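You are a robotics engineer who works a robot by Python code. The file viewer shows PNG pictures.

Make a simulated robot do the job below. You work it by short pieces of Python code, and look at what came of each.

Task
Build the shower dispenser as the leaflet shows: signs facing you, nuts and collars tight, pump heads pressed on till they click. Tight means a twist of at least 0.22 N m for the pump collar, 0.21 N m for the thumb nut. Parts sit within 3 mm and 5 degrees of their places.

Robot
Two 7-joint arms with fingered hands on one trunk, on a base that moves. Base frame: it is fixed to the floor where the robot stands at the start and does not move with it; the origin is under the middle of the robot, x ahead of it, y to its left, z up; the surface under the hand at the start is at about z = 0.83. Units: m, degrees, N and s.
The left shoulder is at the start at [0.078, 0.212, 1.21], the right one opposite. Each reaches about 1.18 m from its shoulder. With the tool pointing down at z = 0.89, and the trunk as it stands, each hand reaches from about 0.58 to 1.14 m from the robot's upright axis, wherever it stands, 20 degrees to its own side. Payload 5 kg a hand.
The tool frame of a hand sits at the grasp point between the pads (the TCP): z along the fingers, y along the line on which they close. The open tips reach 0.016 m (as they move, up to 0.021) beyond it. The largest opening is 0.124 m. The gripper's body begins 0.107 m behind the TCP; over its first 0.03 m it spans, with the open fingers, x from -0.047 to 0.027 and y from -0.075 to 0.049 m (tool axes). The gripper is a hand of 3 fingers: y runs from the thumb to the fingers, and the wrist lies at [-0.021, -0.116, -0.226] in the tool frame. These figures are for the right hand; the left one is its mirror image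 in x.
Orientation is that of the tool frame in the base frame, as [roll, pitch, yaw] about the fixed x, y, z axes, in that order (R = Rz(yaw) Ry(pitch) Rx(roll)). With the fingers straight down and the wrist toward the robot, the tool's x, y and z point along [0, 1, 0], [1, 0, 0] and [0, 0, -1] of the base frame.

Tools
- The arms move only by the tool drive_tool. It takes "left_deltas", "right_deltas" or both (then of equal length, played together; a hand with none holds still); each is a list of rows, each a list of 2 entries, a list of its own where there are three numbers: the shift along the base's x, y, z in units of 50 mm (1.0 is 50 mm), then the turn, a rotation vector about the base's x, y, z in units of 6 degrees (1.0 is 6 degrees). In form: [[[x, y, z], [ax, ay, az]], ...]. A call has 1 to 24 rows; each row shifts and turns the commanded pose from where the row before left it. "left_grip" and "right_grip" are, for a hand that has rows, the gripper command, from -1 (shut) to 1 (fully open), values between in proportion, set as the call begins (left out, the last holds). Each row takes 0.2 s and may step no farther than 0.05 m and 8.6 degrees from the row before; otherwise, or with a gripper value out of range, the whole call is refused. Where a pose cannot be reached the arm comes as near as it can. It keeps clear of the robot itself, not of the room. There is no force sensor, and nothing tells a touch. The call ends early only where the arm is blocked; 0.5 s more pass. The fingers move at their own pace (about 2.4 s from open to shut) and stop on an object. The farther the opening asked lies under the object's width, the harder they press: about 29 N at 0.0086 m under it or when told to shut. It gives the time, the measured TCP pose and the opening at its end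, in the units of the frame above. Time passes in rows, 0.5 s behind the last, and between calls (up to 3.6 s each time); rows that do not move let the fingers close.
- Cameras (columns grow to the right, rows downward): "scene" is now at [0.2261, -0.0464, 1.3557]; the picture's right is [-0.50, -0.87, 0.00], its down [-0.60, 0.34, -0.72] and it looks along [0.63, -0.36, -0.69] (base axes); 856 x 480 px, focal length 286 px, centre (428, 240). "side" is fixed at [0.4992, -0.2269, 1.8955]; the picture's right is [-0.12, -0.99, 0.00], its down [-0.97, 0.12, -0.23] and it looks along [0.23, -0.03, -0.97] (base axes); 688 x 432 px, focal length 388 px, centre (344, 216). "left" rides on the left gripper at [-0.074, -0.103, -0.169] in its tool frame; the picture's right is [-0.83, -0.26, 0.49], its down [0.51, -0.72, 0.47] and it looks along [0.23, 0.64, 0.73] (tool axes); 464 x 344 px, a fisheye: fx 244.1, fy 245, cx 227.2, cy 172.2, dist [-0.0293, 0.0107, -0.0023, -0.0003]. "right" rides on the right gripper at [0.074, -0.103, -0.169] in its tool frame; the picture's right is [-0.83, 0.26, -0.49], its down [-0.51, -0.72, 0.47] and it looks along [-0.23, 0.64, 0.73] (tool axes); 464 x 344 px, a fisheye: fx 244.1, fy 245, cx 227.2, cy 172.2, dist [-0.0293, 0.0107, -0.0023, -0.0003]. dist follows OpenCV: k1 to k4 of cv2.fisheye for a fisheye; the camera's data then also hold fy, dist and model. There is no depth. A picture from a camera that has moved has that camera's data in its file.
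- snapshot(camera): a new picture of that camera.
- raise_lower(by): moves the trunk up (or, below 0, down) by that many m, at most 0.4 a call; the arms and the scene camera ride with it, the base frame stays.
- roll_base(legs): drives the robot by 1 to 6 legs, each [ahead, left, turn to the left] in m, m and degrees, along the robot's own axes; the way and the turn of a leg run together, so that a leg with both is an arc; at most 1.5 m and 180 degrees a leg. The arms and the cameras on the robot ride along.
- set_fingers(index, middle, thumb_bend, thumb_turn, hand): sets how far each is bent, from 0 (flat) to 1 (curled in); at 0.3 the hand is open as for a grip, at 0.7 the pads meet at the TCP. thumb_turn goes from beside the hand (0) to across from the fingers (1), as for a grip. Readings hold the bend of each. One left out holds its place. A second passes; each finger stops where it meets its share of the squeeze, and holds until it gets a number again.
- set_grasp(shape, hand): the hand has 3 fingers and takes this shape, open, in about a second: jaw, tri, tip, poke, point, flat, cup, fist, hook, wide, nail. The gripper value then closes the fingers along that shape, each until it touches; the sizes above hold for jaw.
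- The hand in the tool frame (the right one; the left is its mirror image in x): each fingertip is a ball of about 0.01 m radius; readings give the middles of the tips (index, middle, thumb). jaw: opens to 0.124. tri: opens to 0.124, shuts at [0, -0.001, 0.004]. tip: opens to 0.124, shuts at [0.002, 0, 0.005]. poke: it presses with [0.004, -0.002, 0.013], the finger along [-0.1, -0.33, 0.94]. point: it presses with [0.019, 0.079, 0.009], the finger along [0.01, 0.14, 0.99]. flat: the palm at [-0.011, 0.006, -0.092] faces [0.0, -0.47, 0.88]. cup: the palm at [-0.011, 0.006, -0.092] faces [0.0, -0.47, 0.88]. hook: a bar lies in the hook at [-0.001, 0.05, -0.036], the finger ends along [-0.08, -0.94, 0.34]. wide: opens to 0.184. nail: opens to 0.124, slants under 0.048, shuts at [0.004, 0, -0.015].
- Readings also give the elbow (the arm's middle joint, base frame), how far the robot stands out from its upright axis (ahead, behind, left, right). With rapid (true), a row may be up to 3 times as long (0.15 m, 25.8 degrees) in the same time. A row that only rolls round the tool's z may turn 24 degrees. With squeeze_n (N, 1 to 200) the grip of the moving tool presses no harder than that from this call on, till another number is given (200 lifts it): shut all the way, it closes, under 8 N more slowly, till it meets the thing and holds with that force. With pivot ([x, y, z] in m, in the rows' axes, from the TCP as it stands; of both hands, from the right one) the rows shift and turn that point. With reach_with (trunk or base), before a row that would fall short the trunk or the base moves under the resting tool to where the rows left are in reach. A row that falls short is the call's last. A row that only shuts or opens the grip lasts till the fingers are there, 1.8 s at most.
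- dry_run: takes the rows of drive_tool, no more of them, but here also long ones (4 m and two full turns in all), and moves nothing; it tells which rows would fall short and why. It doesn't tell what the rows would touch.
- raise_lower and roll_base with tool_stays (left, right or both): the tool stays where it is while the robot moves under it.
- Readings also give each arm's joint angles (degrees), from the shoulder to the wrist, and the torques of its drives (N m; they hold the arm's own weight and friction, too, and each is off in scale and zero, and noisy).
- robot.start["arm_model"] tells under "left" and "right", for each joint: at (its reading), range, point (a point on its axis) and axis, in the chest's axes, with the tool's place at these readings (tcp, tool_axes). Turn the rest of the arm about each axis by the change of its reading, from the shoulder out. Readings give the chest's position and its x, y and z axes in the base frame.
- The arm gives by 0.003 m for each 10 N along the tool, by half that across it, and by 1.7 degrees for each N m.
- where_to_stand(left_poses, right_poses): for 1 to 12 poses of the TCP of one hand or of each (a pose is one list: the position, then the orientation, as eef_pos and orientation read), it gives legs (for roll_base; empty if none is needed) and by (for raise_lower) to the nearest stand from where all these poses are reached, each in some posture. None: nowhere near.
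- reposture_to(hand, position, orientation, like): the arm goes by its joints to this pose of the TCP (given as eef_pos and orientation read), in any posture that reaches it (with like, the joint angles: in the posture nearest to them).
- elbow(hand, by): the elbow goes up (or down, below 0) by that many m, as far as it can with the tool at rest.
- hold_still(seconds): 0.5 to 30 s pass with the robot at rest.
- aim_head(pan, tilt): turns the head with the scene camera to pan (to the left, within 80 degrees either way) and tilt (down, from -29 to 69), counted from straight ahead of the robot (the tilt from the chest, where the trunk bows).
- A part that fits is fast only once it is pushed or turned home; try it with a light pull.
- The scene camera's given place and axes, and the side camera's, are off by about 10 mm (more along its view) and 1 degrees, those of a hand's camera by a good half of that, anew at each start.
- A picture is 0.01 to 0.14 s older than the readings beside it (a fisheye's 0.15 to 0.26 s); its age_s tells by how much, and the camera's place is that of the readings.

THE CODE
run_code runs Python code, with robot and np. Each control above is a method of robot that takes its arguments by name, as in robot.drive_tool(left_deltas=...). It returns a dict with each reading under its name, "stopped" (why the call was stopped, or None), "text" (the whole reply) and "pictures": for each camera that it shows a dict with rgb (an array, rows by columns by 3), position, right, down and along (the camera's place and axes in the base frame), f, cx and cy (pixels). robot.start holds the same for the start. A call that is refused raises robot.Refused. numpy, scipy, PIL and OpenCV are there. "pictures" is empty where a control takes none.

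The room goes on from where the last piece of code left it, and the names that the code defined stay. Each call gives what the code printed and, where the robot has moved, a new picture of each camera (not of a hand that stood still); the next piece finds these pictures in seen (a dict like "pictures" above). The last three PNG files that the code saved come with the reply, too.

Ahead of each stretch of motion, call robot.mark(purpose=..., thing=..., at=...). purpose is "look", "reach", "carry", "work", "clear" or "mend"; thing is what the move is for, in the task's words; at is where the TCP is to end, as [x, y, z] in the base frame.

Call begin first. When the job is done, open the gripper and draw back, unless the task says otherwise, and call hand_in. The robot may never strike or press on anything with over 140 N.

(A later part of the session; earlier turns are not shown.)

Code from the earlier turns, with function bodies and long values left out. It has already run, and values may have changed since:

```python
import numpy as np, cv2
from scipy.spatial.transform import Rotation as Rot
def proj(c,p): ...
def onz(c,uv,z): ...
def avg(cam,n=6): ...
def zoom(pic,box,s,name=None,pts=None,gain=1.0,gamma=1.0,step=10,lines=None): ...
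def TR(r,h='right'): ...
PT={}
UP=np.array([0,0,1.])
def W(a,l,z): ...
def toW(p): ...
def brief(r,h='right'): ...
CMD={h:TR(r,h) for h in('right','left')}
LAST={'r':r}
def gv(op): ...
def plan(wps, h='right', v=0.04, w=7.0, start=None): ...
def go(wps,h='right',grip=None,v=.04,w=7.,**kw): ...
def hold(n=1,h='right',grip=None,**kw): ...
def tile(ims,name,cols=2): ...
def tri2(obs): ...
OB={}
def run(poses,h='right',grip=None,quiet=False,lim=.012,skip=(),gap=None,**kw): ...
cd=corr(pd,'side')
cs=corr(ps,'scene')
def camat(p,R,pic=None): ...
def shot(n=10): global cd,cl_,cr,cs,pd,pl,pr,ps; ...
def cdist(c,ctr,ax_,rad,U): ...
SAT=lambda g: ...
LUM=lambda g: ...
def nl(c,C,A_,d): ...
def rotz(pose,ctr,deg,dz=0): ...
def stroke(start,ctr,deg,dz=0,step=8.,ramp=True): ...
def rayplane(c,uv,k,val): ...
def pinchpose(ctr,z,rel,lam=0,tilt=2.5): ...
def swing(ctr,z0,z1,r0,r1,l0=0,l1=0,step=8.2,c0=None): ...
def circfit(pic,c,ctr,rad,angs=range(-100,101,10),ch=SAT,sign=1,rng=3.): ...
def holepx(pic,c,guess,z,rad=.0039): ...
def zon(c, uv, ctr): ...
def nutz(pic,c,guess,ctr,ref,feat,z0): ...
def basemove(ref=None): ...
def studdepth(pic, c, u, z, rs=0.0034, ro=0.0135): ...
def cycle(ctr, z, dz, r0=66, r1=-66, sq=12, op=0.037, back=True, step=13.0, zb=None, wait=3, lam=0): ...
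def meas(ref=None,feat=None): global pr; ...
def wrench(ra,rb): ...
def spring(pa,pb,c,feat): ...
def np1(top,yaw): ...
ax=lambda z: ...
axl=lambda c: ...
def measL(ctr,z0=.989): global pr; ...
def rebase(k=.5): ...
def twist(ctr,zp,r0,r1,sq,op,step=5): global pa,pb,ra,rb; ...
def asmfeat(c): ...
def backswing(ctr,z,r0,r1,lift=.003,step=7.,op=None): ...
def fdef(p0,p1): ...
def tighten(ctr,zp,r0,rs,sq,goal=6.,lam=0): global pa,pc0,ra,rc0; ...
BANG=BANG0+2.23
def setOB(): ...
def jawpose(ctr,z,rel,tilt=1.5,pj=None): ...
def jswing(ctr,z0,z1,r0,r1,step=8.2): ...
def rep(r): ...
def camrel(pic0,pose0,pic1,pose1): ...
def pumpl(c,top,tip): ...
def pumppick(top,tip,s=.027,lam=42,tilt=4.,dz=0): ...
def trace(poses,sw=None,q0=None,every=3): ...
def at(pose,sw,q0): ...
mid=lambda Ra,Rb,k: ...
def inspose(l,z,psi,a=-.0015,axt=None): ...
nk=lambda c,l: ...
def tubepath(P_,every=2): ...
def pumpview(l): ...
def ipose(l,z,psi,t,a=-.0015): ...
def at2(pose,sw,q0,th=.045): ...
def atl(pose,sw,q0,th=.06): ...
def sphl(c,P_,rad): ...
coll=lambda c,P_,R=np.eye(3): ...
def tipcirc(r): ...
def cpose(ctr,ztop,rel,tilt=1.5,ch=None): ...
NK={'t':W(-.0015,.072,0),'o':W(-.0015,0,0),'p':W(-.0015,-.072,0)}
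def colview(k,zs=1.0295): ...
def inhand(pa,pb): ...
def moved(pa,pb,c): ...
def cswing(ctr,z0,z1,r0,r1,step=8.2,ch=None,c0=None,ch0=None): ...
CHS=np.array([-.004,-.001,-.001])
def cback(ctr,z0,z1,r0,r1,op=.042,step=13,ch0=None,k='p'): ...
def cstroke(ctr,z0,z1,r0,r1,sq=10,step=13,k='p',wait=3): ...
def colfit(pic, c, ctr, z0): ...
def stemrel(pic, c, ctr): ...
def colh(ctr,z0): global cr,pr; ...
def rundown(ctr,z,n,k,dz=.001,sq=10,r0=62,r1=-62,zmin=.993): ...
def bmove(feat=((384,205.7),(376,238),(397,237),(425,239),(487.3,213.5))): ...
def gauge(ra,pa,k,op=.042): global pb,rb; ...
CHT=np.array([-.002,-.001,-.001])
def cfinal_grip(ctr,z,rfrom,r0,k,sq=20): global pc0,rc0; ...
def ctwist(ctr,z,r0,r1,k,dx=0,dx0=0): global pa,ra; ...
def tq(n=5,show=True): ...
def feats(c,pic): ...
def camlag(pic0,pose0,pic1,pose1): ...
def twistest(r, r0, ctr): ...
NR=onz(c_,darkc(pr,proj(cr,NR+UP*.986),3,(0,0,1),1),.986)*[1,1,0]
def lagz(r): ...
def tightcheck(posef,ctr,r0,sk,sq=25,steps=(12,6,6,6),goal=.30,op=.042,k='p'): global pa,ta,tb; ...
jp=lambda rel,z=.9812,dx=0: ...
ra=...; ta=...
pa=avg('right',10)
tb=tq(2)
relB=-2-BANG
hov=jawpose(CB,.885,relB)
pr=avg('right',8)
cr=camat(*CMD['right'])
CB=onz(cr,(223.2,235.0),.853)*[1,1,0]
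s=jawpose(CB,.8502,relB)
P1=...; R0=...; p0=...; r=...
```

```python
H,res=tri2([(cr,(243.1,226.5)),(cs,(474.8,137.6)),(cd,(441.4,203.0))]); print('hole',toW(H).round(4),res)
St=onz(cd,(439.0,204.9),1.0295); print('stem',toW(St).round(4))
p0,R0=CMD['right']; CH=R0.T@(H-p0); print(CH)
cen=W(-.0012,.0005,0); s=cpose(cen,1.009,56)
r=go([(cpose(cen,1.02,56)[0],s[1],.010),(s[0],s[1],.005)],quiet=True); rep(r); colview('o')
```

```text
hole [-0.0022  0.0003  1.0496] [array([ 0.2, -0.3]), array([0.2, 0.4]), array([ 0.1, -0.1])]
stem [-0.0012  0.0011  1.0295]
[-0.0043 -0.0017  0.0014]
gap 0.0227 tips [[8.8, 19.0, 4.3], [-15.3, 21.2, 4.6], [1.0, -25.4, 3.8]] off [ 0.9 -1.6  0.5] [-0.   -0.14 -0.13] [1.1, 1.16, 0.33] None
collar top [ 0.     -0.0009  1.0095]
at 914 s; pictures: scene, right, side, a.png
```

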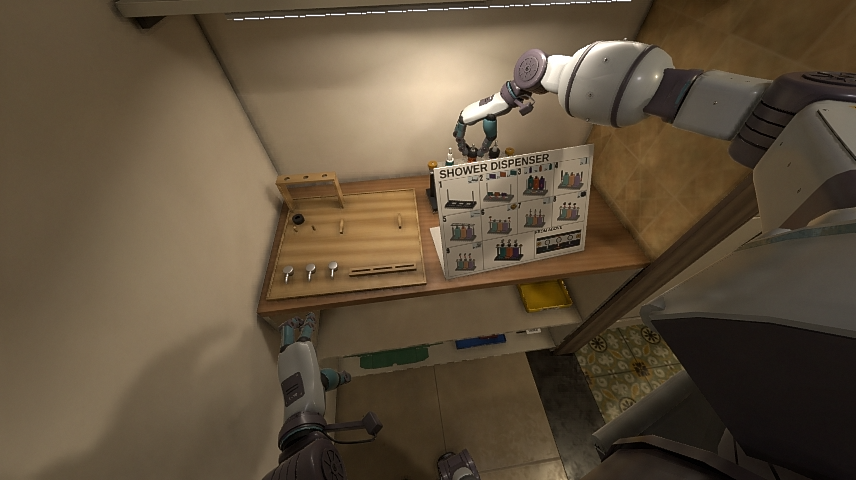

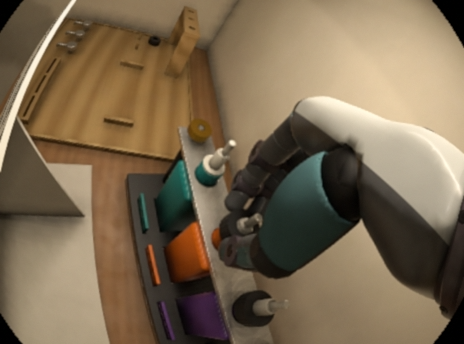

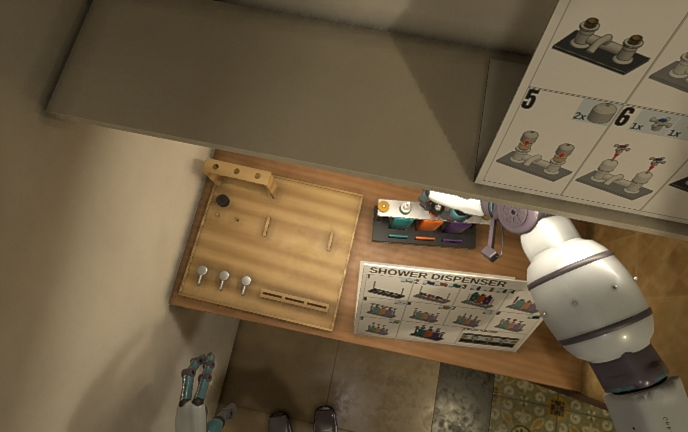

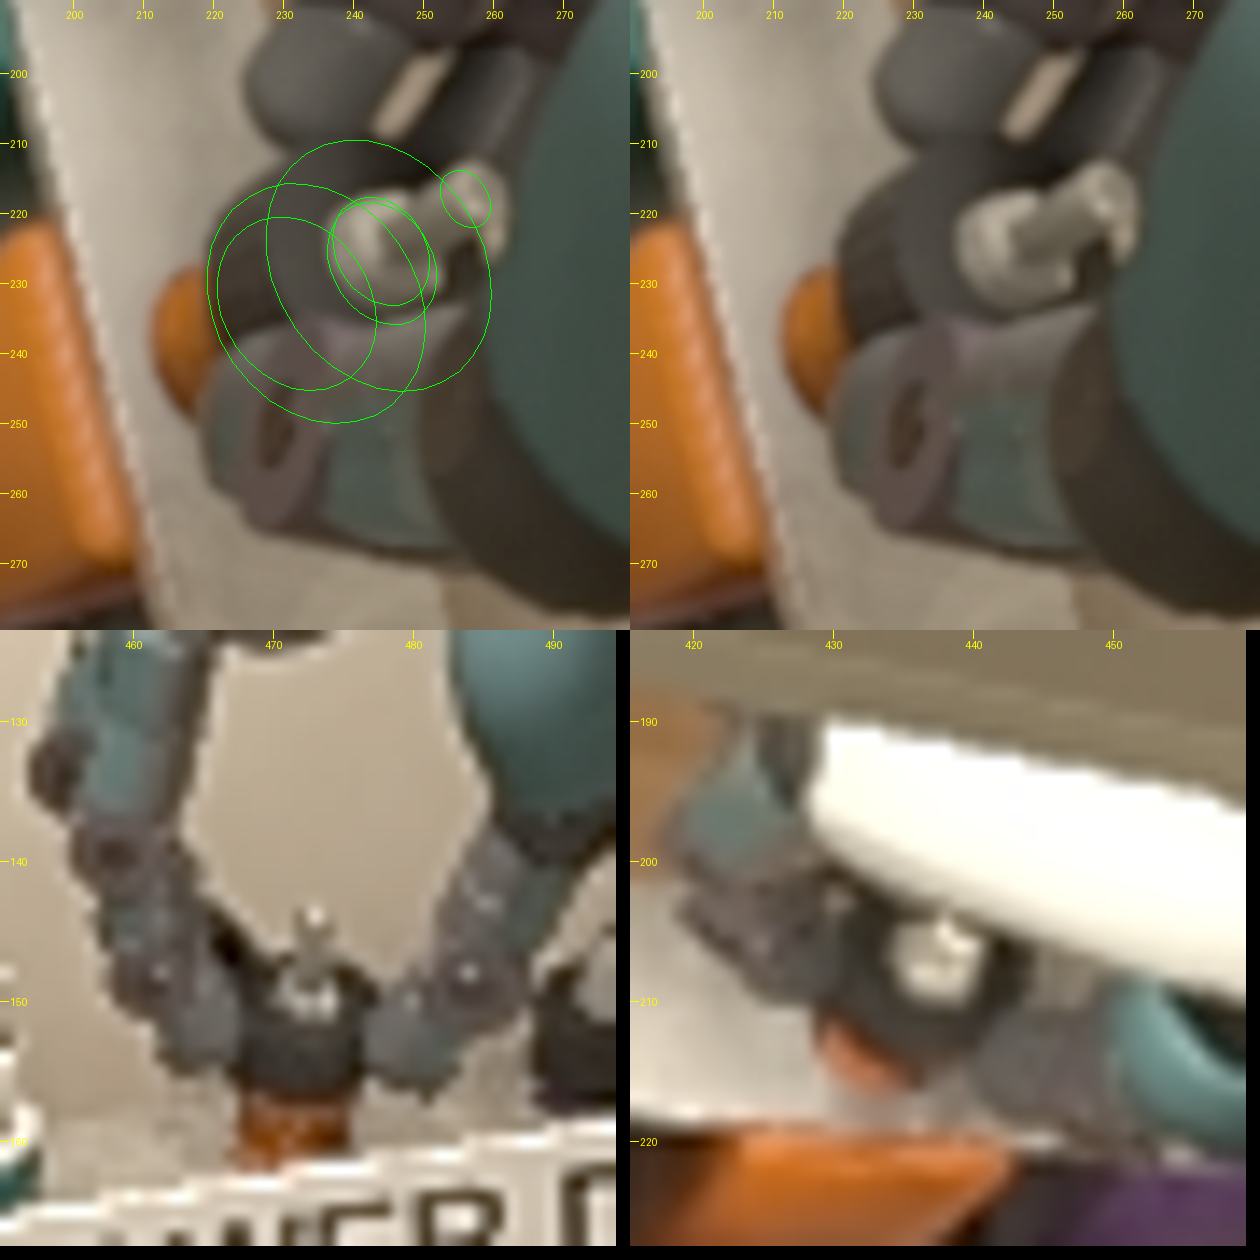

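```python
cen=W(-.0014,0,0); s=cpose(cen,1.0005,56)
r=go([(s[0],s[1],.003)],quiet=True); rep(r)
robot.mark(purpose='work',thing='pump collar',at=cpose(cen,.995,0)[0].tolist())
r=run(cswing(cen,1.0005,.9998,56,-58,step=10),lim=.008,skip=('pumpO',),rapid=True,quiet=True); rep(r)
r=cback(cen,1.002,1.002,-58,60,ch0=CH,k='o'); colh(cen,1.003)
zc,stop=rundown(cen,1.002,1,'o',r0=60,r1=-60); print(bmove()); brief(LAST['r']); colview('o')
```

```text
gap 0.0227 tips [[8.8, 19.0, 4.3], [-15.3, 21.2, 4.6], [1.0, -25.4, 3.8]] off [ 0.2 -0.4  2.6] [ 0.07 -0.21 -0.23] [0.65, 0.95, 0.34] None
gap 0.0231 tips [[8.8, 19.0, 4.3], [-15.3, 21.2, 4.6], [1.0, -25.4, 3.8]] off [ 1.9 -0.6  3.5] [ 0.33 -0.31 -0.23] [-0.4, 0.34, 0.37] None
collar {'hole': np.float64(1.0025), 'rim': np.float64(1.0023)} foot 0.968 rim-foot 0.0343
t 925.3 thumb x 0.2 gap 0.0231 off [0.4 0.2 1.7] lag -0.03 [-0.67, 0.01, 0.12] collar {'hole': np.float64(1.0028), 'rim': np.float64(1.0016)} foot 0.9681 rim-foot 0.0335
[[-0.01, -0.02], [-0.0, 0.3], [0.05, 0.02], [-0.41, 0.0], None]
stopped: None | t 929.2 | pos [0.714, -0.478, 1.0018] [178.8, -0.1, 138.4] gap 0.0397 bend [0.56, 0.56, 0.57, 1.0]
  q [81.4, 67.5, -83.8, 79.6, 113.8, -50.2, -49.1] elbow [0.2161, -0.6397, 1.3111] chest [-0.0082, -0.0008, 1.3744] pitch 8.9
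  clear {'leaf': 0.072, 'shelf': 0.07, 'back': 0.084, 'right': 0.086} sw 94
collar top [ 0.0002 -0.0009  1.0003]
at 929 s; pictures: scene, right, side, a.png
```

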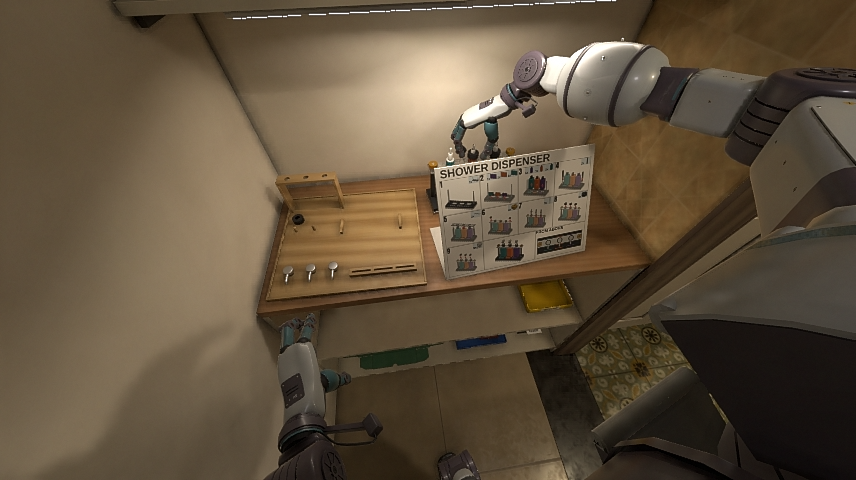

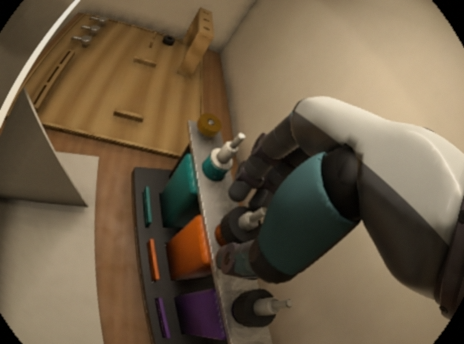

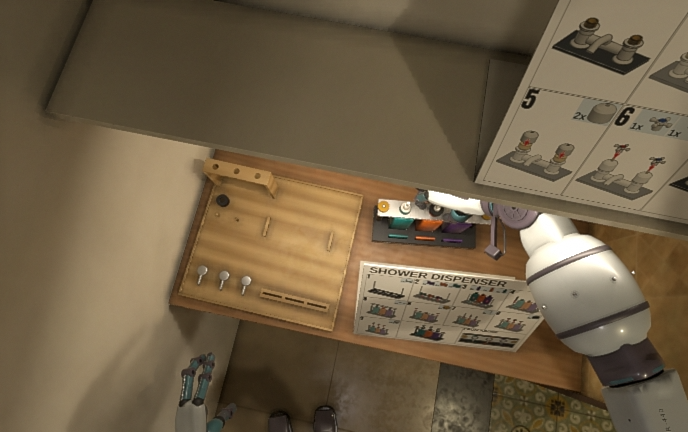

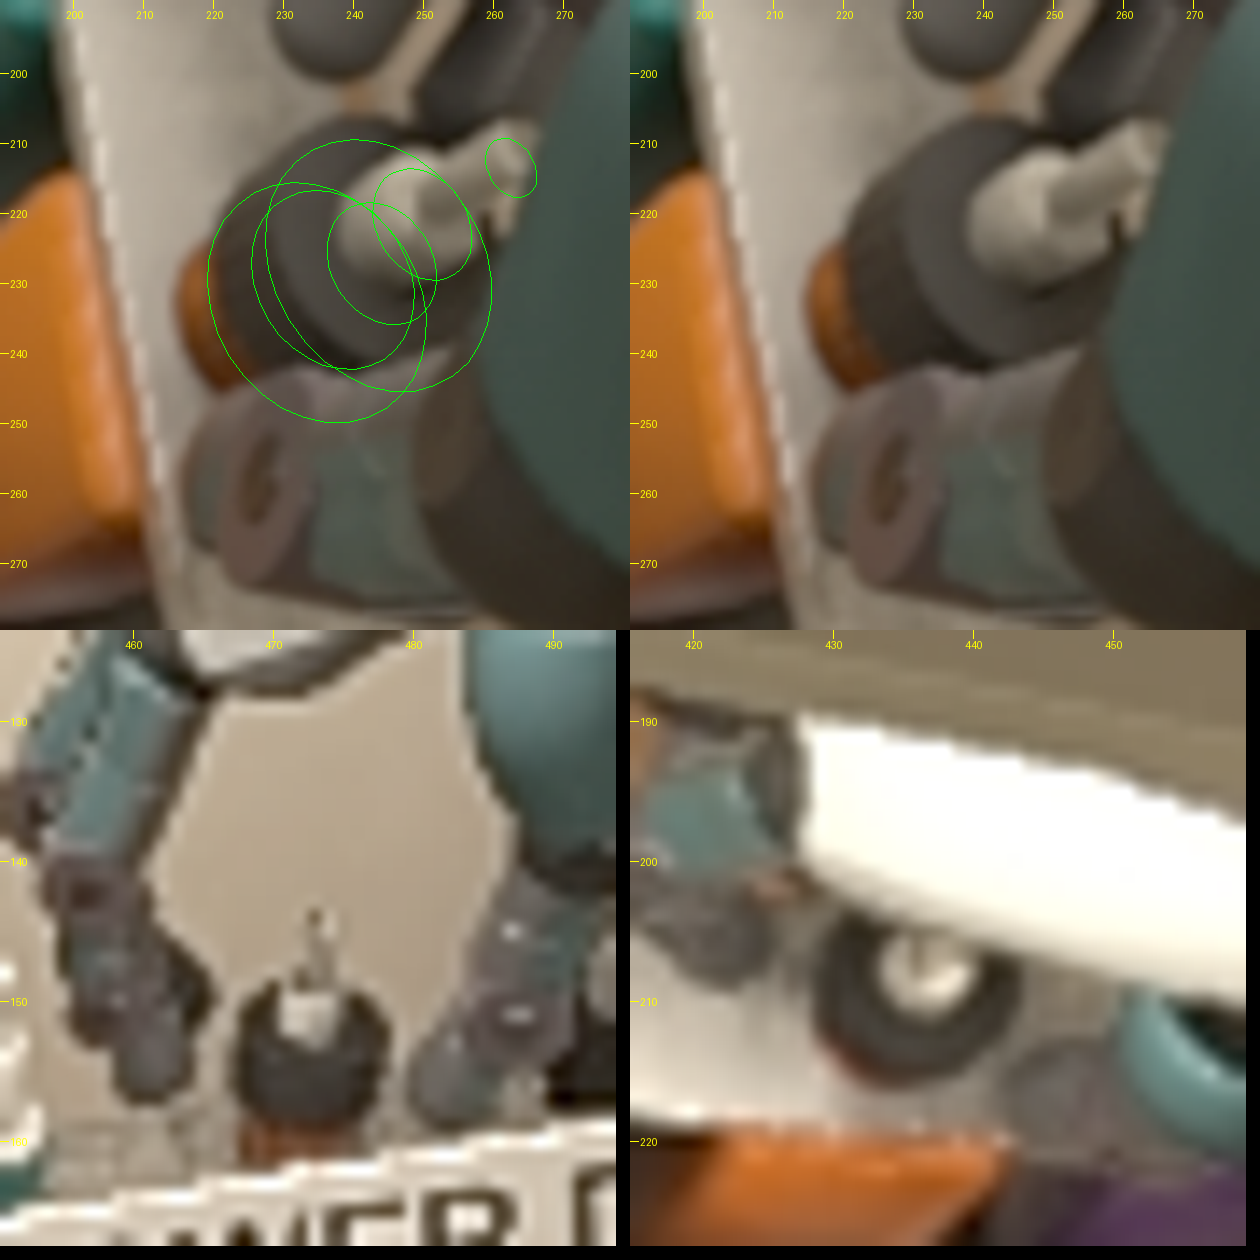

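```python
zc,stop=rundown(cen,zc,7,'o',r0=60,r1=-60,zmin=.995); print(zc,stop,bmove()); brief(LAST['r']); colview('o')
```

```text
t 933.3 thumb x -0.7 gap 0.0243 off [ 2.4 -0.7  0.9] lag -0.13 [-0.87, -0.02, 0.36] collar {'hole': np.float64(1.0), 'rim': np.float64(0.9993)} foot 0.9677 rim-foot 0.0316
t 941.0 thumb x 0.1 gap 0.0239 off [ 2.  -0.9 -0.1] lag -0.33 [-0.82, 0.32, 0.22] collar {'hole': np.float64(1.0015), 'rim': np.float64(0.999)} foot 0.968 rim-foot 0.0310
t 948.7 thumb x 0.4 gap 0.025 off [ 0.2 -0.9  2.9] lag -0.43 [-0.63, 0.08, 0.23] collar {'hole': np.float64(0.9998), 'rim': np.float64(0.9981)} foot 0.9677 rim-foot 0.0304
t 956.5 thumb x -0.4 gap 0.0265 off [ 0.1 -1.4  0.5] lag -0.23 [-1.06, 0.16, 0.16] collar {'hole': np.float64(0.9997), 'rim': np.float64(0.9979)} foot 0.9686 rim-foot 0.0293
t 964.4 thumb x -0.8 gap 0.0241 off [ 1.1 -0.6  1.9] lag -0.23 [-0.93, 0.09, 0.24] collar {'hole': np.float64(0.9993), 'rim': np.float64(0.9975)} foot 0.9691 rim-foot 0.0284
t 972.2 thumb x 0.4 gap 0.0246 off [ 1.1 -1.1  2. ] lag -0.13 [-0.84, 0.01, 0.31] collar {'hole': np.float64(0.9976), 'rim': np.float64(0.9957)} foot 0.9681 rim-foot 0.0276
t 979.8 thumb x -0.1 gap 0.0259 off [ 1.5 -1.7  2.1] lag -0.33 [-0.95, -0.03, 0.26] collar {'hole': np.float64(0.9973), 'rim': np.float64(0.9952)} foot 0.9687 rim-foot 0.0265
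0.995 False [[-0.03, -0.0], [0.0, 0.3], [0.0, 0.0], [-0.35, 0.0], None]
stopped: None | t 983.7 | pos [0.7137, -0.4784, 0.9944] [178.3, -0.1, 138.3] gap 0.042 bend [0.57, 0.57, 0.57, 1.0]
  q [78.5, 67.4, -80.2, 79.6, 112.5, -50.4, -48.9] elbow [0.2155, -0.6421, 1.2996] chest [-0.0077, 0.0011, 1.3748] pitch 9.0
  clear {'leaf': 0.067, 'shelf': 0.077, 'back': 0.084, 'right': 0.088} sw 93
collar top [ 0.     -0.0013  0.9929]
at 984 s; pictures: scene, right, side, a.png
```

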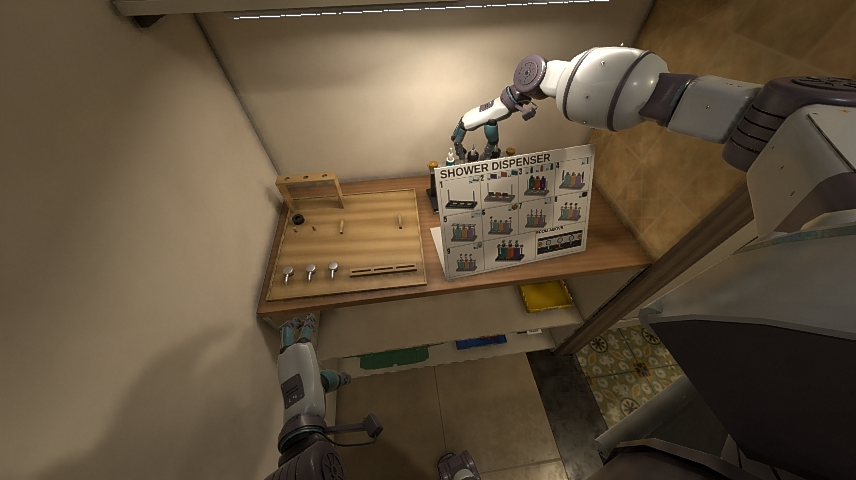

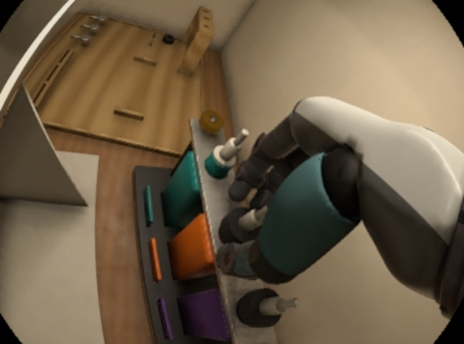

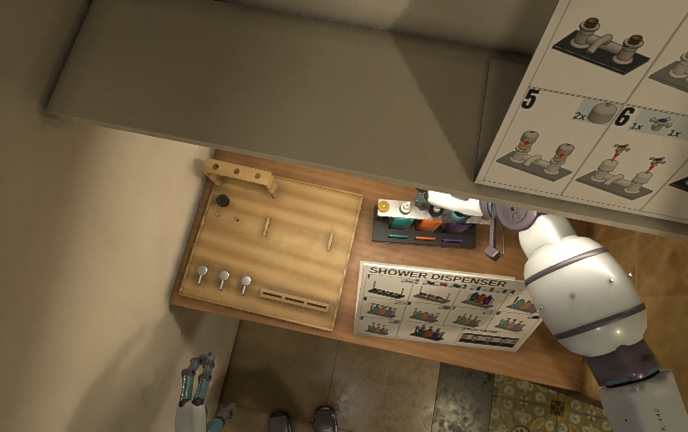

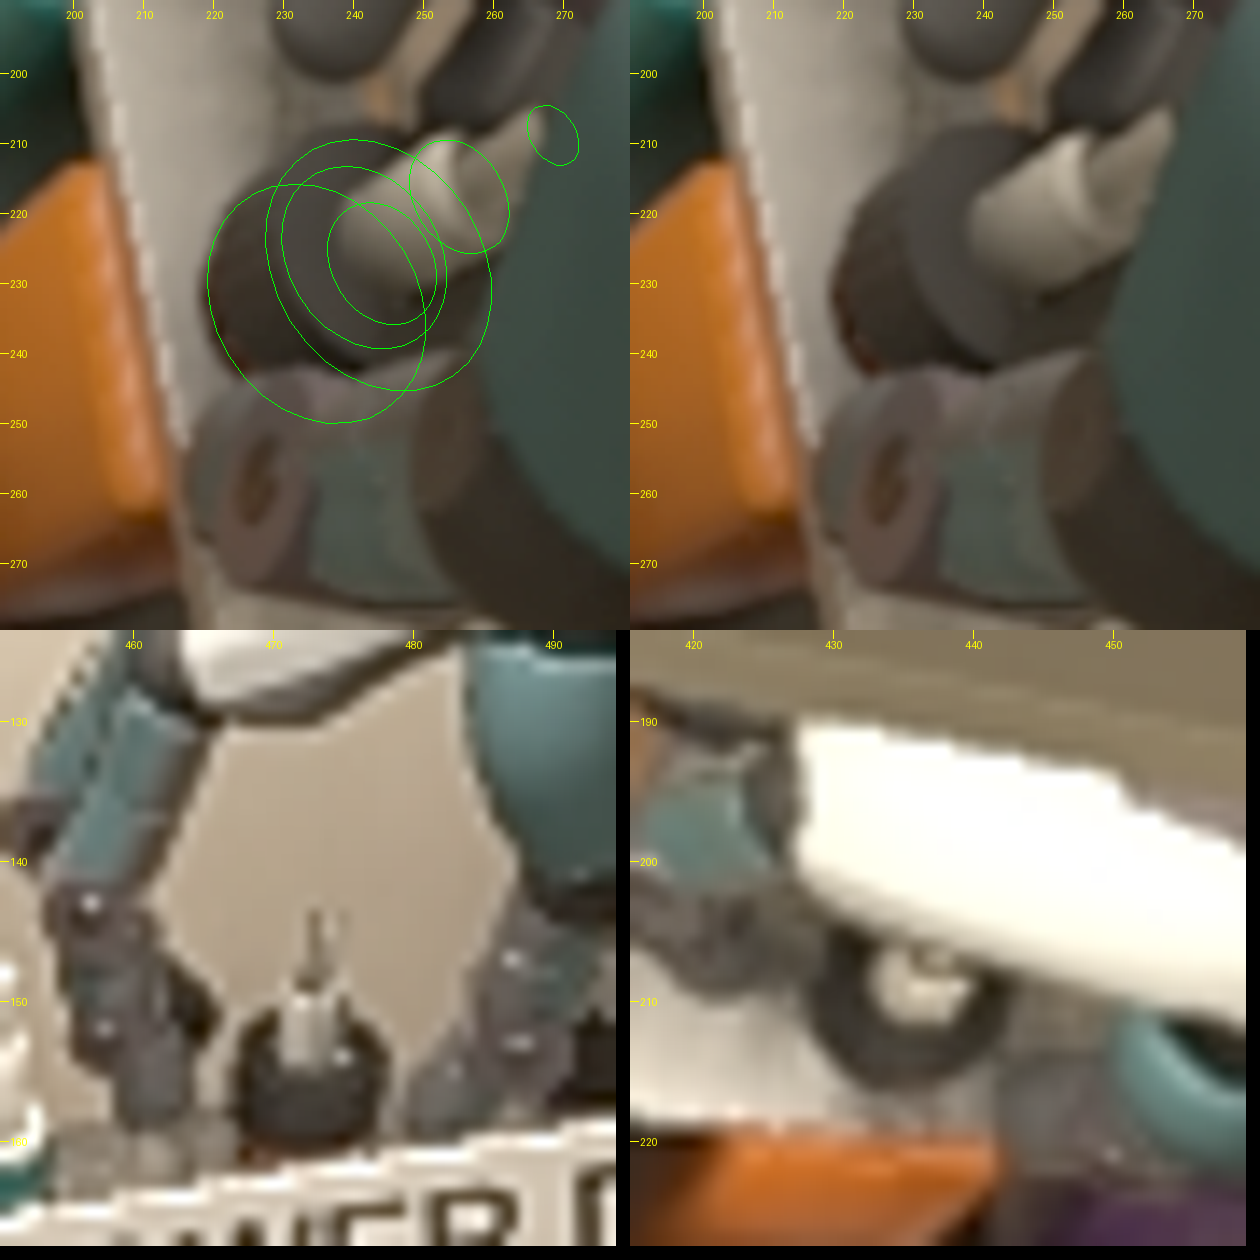

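```python
robot.mark(purpose='work',thing='pump collar',at=list(map(float,cpose(cen,.9945,-20,ch=CHS)[0])))
def cstep(ctr,z0,z1,r0,r1,k,sq=10,wait=0):
    r=cstroke(ctr,z0,z1,r0,r1,sq=sq,step=8.2,k=k,wait=wait); t=np.array(r['right_fingertips'])*1000; dg=np.degrees(Rot.from_matrix(TR(r)[1]@CMD['right'][1].T).as_rotvec())[2]
    print('rel',r1,'t',r['clock'],'tips x',t[:,0].round(1),'gap',r['right_finger_gap'],'off',((TR(r)[0]-CMD['right'][0])*1000).round(1),'lag %.2f'%dg,r['right_joint torques'][4:])
    return r,t,dg
r,t,dg=cstep(cen,.995,.9945,60,25,'o',wait=3)
if not (t[2,0]<-2.0 or dg>.45):
    r,t,dg=cstep(cen,.9945,.9942,25,-10,'o')
print(bmove())
```

```text
rel 25 t 986.7 tips x [  9.6 -16.   -0.6] gap 0.024 off [0.7 0.6 1.4] lag -0.13 [0.21, 1.41, 0.45]
rel -10 t 988.2 tips x [  8.8 -16.    1.4] gap 0.0231 off [ 1.2 -0.1  2.3] lag -0.23 [-0.67, 0.15, 0.2]
[[0.03, -0.01], [0.24, -0.08], [-3.6, -0.28], None, [-0.01, 0.05]]
at 988 s; pictures: scene, right, side
```

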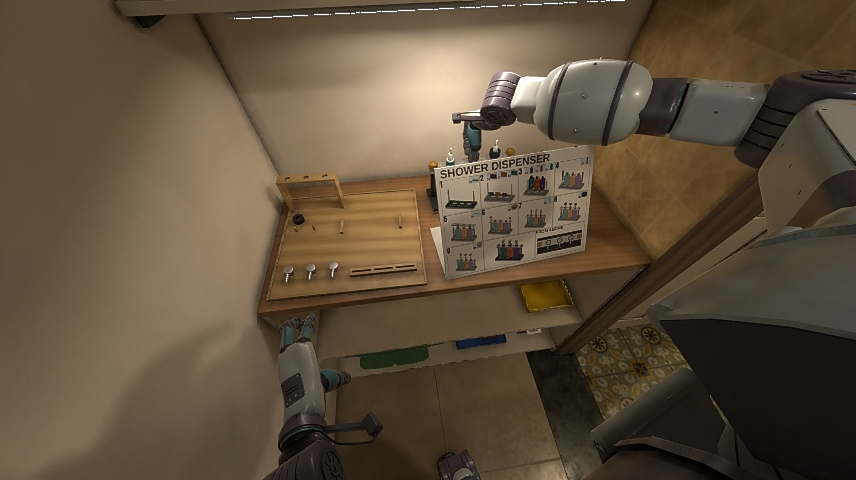

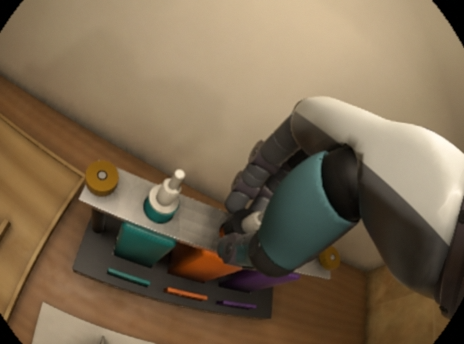

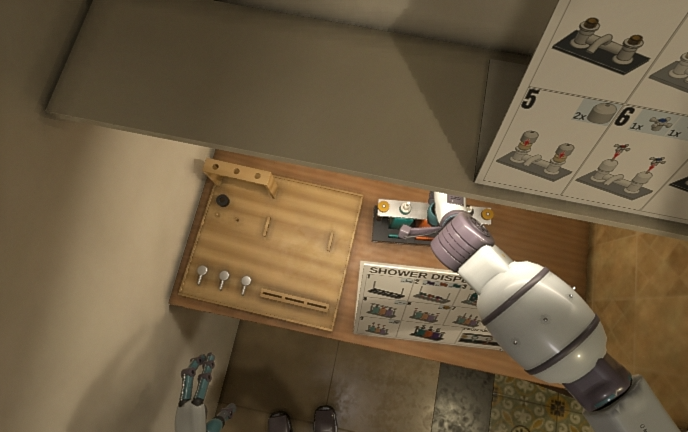

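```python
r,t,dg=cstep(cen,.9942,.994,-10,-35,'o')
if not (t[2,0]<-2.0 or dg>.45 or t[2,0]>3):
    r,t,dg=cstep(cen,.994,.9938,-35,-60,'o')
print(bmove())
```

```text
rel -35 t 989.5 tips x [  9.6 -16.    1.3] gap 0.0246 off [3.6 2.  0.8] lag -0.03 [-0.52, -1.44, 0.07]
rel -60 t 990.8 tips x [  7.6 -14.5   1.9] gap 0.0234 off [4.9 1.  2.2] lag 0.57 [-0.01, -1.88, 0.06]
[None, [0.18, -0.0], None, None, [-0.03, 0.1]]
at 991 s; pictures: scene, right, side
```

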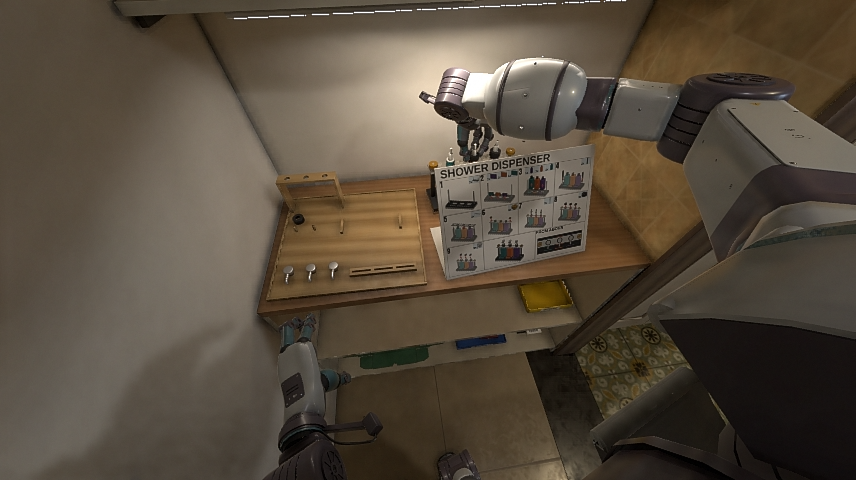

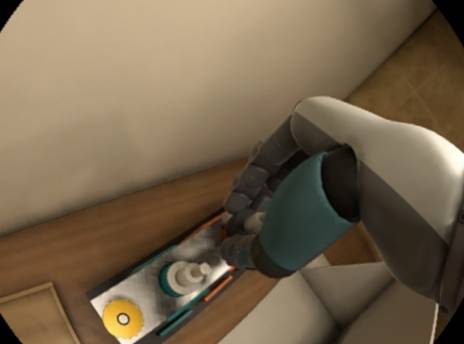

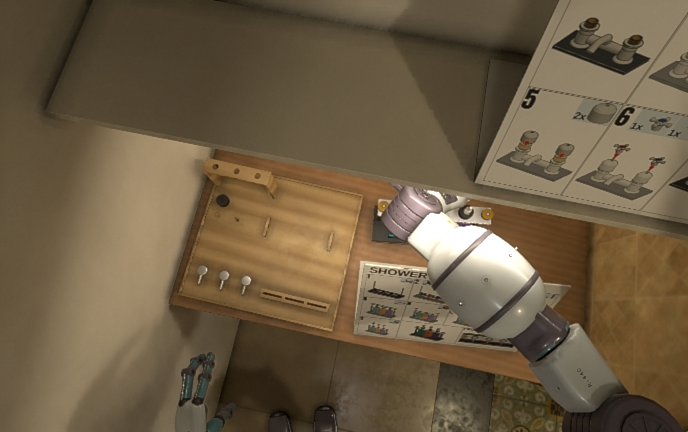

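```python
P_=[CMD['right']]+cswing(cen,.9938,.995,-60,15,step=13,ch=CHT,ch0=CHS)
r=run(P_,grip=gv(.042),quiet=True,rapid=True,lim=.008,skip=('pumpO',)); rep(r)
h=colh(cen,.995); print(bmove())
shot(8)
u=proj(cr,cen+UP*.995)
zoom(pr,(170,170,300,290),6,gamma=.65).save('a.png') if hasattr(zoom(pr,(170,170,300,290),6),'save') else tile([zoom(pr,(170,170,300,290),6,gamma=.65)],'a.png')
```

```text
gap 0.0428 tips [[8.5, 30.1, 5.1], [-15.2, 31.1, 4.7], [0.4, -32.1, 2.7]] off [ 1.6 -1.   1.2] [ 0.01 -0.1  -0.13] [-0.07, 1.44, 0.36] None
collar {'hole': np.float64(0.9931), 'rim': np.float64(0.9934)} foot 0.9678 rim-foot 0.0256
[[-0.01, 0.0], [0.0, 0.27], [-0.04, 0.03], [-1.44, -0.0], None]
at 994 s; pictures: scene, right, side, a.png
```

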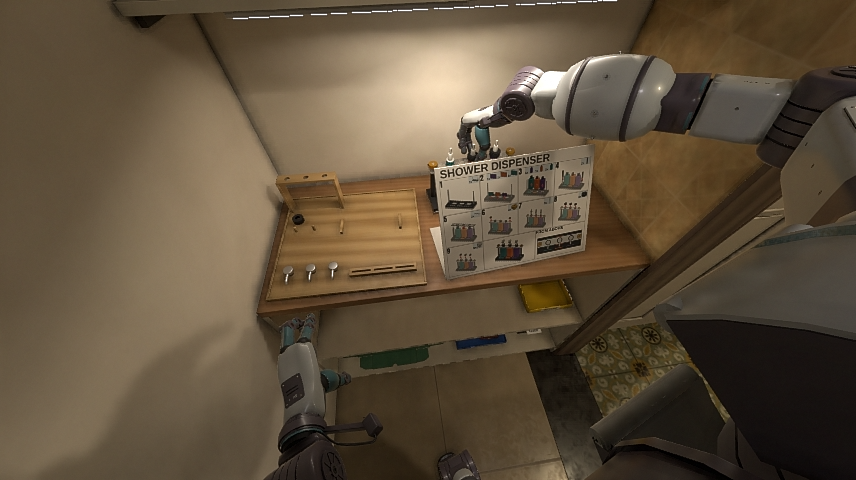

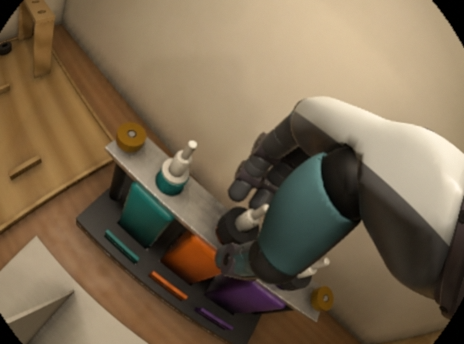

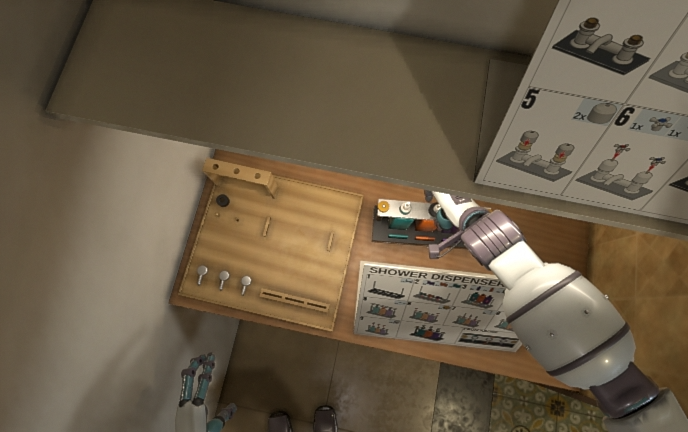

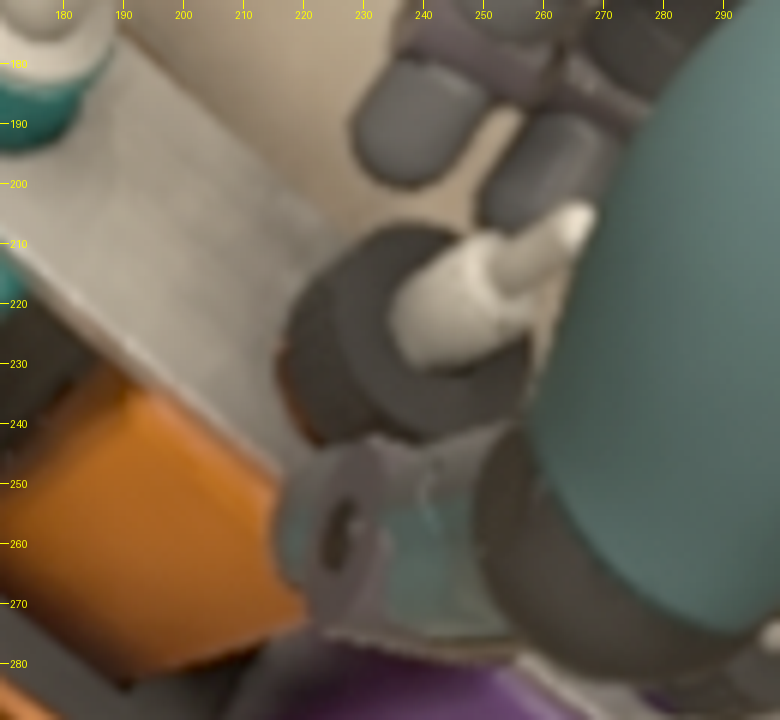

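```python
rc0=hold(1,grip=-1,squeeze_n=25,quiet=True,skip=('pumpO',)); rep(rc0); print(tipcirc(rc0))
t0=tq(2)
ctwist(cen,.995,15,9,'o',dx=.0008,dx0=0); print(twistest(ra,t0,cen))
```

```text
gap 0.0276 tips [[9.7, 22.2, 3.8], [-16.5, 20.9, 4.1], [0.5, -24.5, 2.8]] off [ 1.1 -1.1  0.1] [ 0.11 -0.09 -0.23] [-0.02, 1.51, 0.43] None
(array([-0.0023,  0.0003]), np.float64(0.0249796747035185))
tau [30.85 11.84 14.74  0.7  -0.03  1.42  0.33] sd [0.08 0.1  0.14 0.4  0.01 0.02 0.01] q [ 82.6  71.4 -88.3  95.2  63.6 -42.   32. ] sd [0. 0. 0. 0. 0. 0. 0.] tips x [  9.7 -16.1   0.5] [0.63, 0.63, 0.61, 1.0] 996.2
gap 0.0257 tips [[9.7, 21.2, 4.1], [-16.1, 20.9, 5.0], [-0.5, -23.2, 2.7]] off [ 2.4 -0.7 -0.1] [ 0.09 -0.2  -0.03] [-0.19, 1.33, 0.42] None
(array([-0.003 ,  0.0007]), np.float64(0.024064093200936824)) [[-0.02, -0.01], [0.1, 0.03], [-0.13, 0.01], None, None]
('dtau567 [-0.16 -0.09  0.09] F(tool) [-0.4  1.7  2.5] twist 0.14', np.float64(0.14250061935592886), np.float64(1.7743947456310982))
at 997 s; pictures: scene, right, side
```

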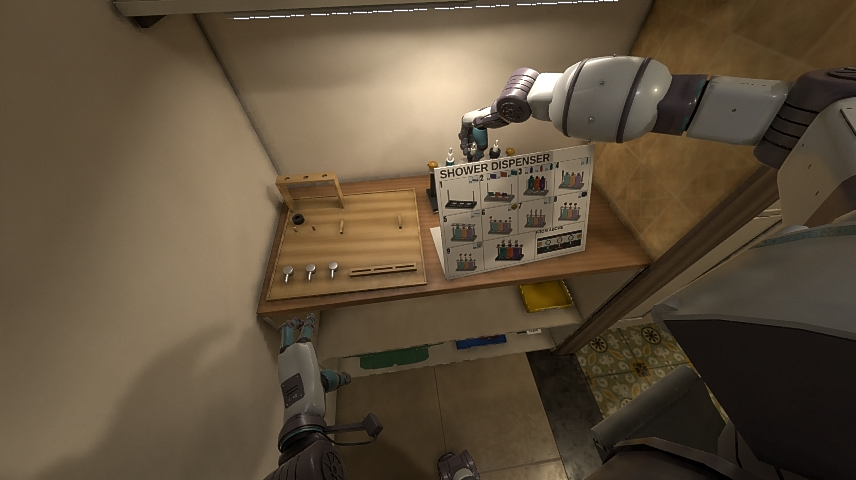

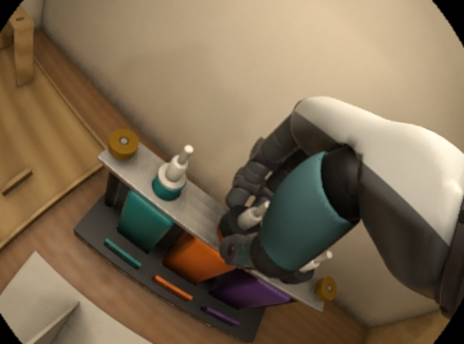

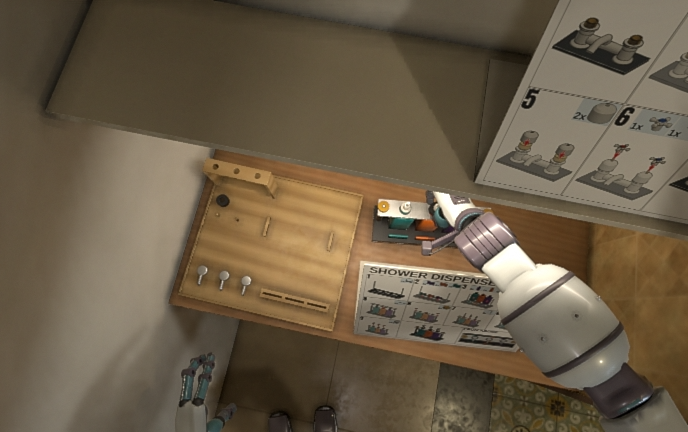

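```python
ctwist(cen,.995,9,2,'o',dx=.0012,dx0=.0008); print(twistest(ra,t0,cen))
if ra['right_joint torques'][6]<.55 and ra['right_finger_gap']>.018:
    ctwist(cen,.995,2,-5,'o',dx=.0016,dx0=.0012); print(twistest(ra,t0,cen))
```

```text
gap 0.025 tips [[7.3, 20.1, 4.1], [-15.6, 22.5, 4.9], [-2.6, -22.2, 3.7]] off [ 2.4 -0.5 -0.2] [ 0.16 -0.23  0.17] [-0.24, 1.28, 0.35] None
(array([-0.0063,  0.001 ]), np.float64(0.023460466249121174)) [[-0.02, -0.01], [0.14, -0.02], [-0.12, 0.0], None, None]
('dtau567 [-0.21 -0.14  0.02] F(tool) [-0.9  0.7  0.4] twist 0.07', np.float64(0.07146903524708915), np.float64(1.1812097502243954))
gap 0.025 tips [[9.0, 20.3, 4.3], [-15.6, 22.5, 4.9], [-3.7, -23.1, 2.9]] off [ 1.5 -0.9  0.2] [ 0.14 -0.25  0.27] [-0.43, 0.89, 0.69] None
(array([-0.0051,  0.0009]), np.float64(0.02402110050753646)) [[-0.03, -0.01], [0.18, -0.03], [-0.12, 0.01], None, None]
('dtau567 [-0.4  -0.53  0.36] F(tool) [-1.5  2.2  1.8] twist 0.53', np.float64(0.5291906003910235), np.float64(2.6568484369431493))
at 999 s; pictures: scene, right, side
```

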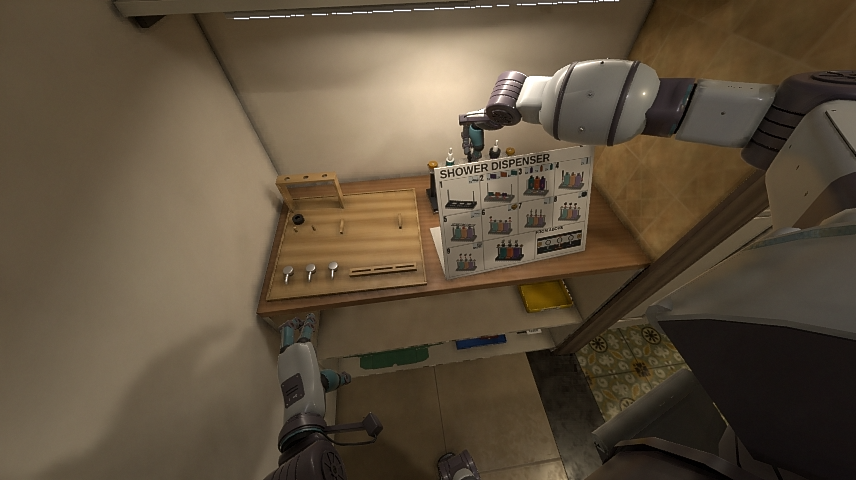

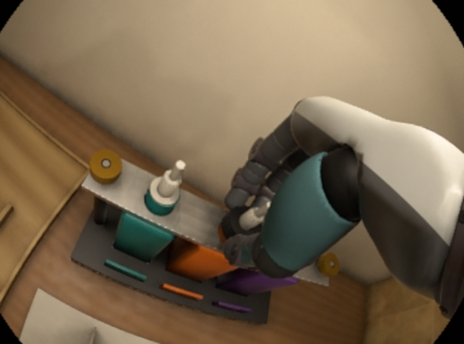

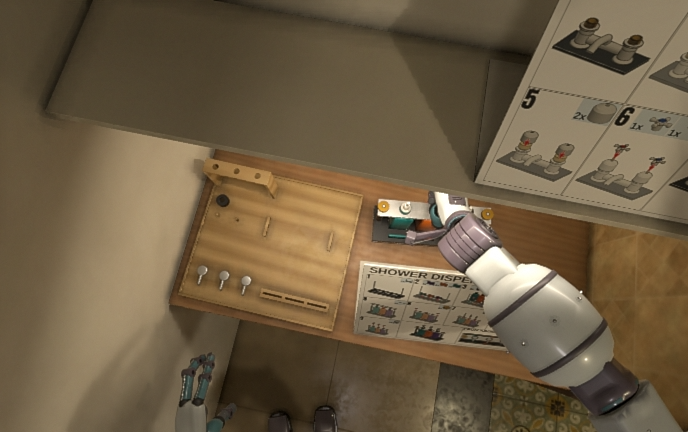

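```python
ta=tq(2); rep(ta); print(twistest(ta,t0,cen))
```

```text
tau [31.08 13.65 13.48  0.19 -0.32  0.92  0.65] sd [0.39 0.12 0.18 0.3  0.12 0.02 0.  ] q [ 80.7   69.7  -86.    98.7   48.4  -54.    60.05] sd [0.   0.   0.   0.   0.   0.   0.05] tips x [  9.  -15.6  -1.2] [0.64, 0.62, 0.61, 1.0] 1000.1
gap 0.025 tips [[9.0, 20.3, 4.3], [-15.6, 22.5, 4.9], [-0.7, -22.1, 2.6]] off [ 1.5 -0.9  0.3] [ 0.16 -0.15  0.37] [-0.32, 0.915, 0.65] None
('dtau567 [-0.29 -0.5   0.32] F(tool) [-1.5  1.3  0.7] twist 0.48', np.float64(0.48062822040788145), np.float64(1.941910024658553))
at 1000 s; pictures: scene, side
```

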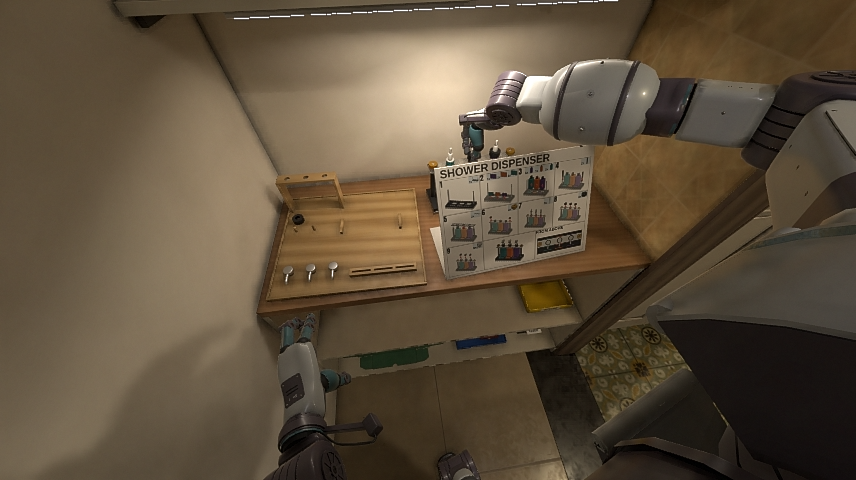

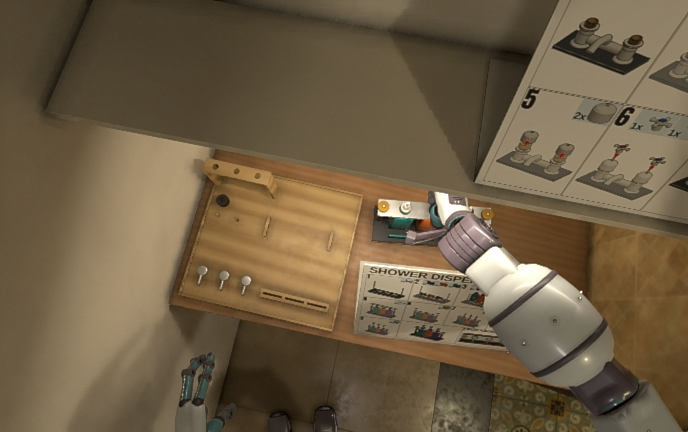

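```python
ctwist(cen,.995,-5,-11,'o',dx=.0020,dx0=.0016); print(twistest(ra,t0,cen))
ta=tq(2); pa=avg('right',10); rep(ta)
gauge(ta,pa,'o'); tb=tq(2); rep(tb); print(twistest(ta,tb,cen)); print(bmove())
```

```text
gap 0.0248 tips [[9.0, 19.5, 4.2], [-15.6, 22.5, 4.9], [-0.7, -22.1, 2.6]] off [0.4 0.2 0.8] [0.22 0.02 0.47] [-0.57, 0.63, 0.73] None
(array([-0.0057,  0.001 ]), np.float64(0.023648631914816427)) [[0.02, -0.01], [0.22, -0.07], [-3.54, -0.27], None, [-0.01, 0.05]]
('dtau567 [-0.54 -0.79  0.4 ] F(tool) [-2.5  1.2 -1.4] twist 0.62', np.float64(0.6230544776763435), np.float64(2.7863354076180404))
tau [31.33 13.88 13.6  -0.4  -0.82  0.4   0.48] sd [0.39 0.1  0.01 0.05 0.03 0.06 0.03] q [ 81.4   68.5  -87.    98.9   45.85 -58.35  67.35] sd [0.   0.   0.   0.   0.05 0.05 0.05] tips x [  8.4 -15.6   7.8] [0.66, 0.63, 0.62, 0.99] 1002.1
gap 0.024 tips [[8.4, 18.2, 3.3], [-15.8, 23.0, 3.5], [7.3, -19.8, 2.7]] off [0.6 0.7 0.7] [0.13 0.05 0.07] [-0.825, 0.4, 0.48] None
dtau [-0.53  2.46 -0.58 -1.6  -0.29 -0.54  0.11] F [ 0.4 -2.3 -0.9] Mz -0.23 +- 0.10
n 24 pnp [-0.7 -1.1  0.4] [-0.08 -0.07 -0.41] res [-0.  -0.1  0.  -0.   0.1 -0.   0.1  0.4 -0.  -0.   0.1 -0.1 -0.2  0.  -0.1 -0.1 -0.2 -0.1 -0.   0.1 -0.1  0.1 -0.2  0.   0.2 -0.  -0.2 -0.1 -0.
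  0.2  0.1  0.3 -0.2 -0.1 -0.   0.2  0.  -0.   0.1 -0.1  0.2  0.1  0.  -0.2 -0.2 -0.1  0.7  0.1]
spring-back: camera -0.41, joints -0.39 deg
tau [31.12 11.47 13.59  0.9  -0.63  0.95  0.37] sd [0.26 0.01 0.52 0.08 0.07 0.01 0.01] q [ 81.4  68.5 -87.   98.9  45.7 -58.6  67.7] sd [0. 0. 0. 0. 0. 0. 0.] tips x [  8.6 -14.7   0.2] [0.56, 0.56, 0.56, 1.0] 1004.5
gap 0.0421 tips [[8.6, 29.9, 5.7], [-14.7, 31.3, 4.7], [0.2, -31.5, 2.6]] off [0.4 0.2 0.8] [ 0.13  0.05 -0.33] [-0.63, 0.95, 0.37] None
('dtau567 [-0.19 -0.55  0.11] F(tool) [-1.9  0.  -0.6] twist 0.25', np.float64(0.2504742653098521), np.float64(1.9273147241391284))
[[0.02, -0.01], [0.21, -0.06], None, None, [0.01, 0.09]]
at 1004 s; pictures: scene, right, side
```

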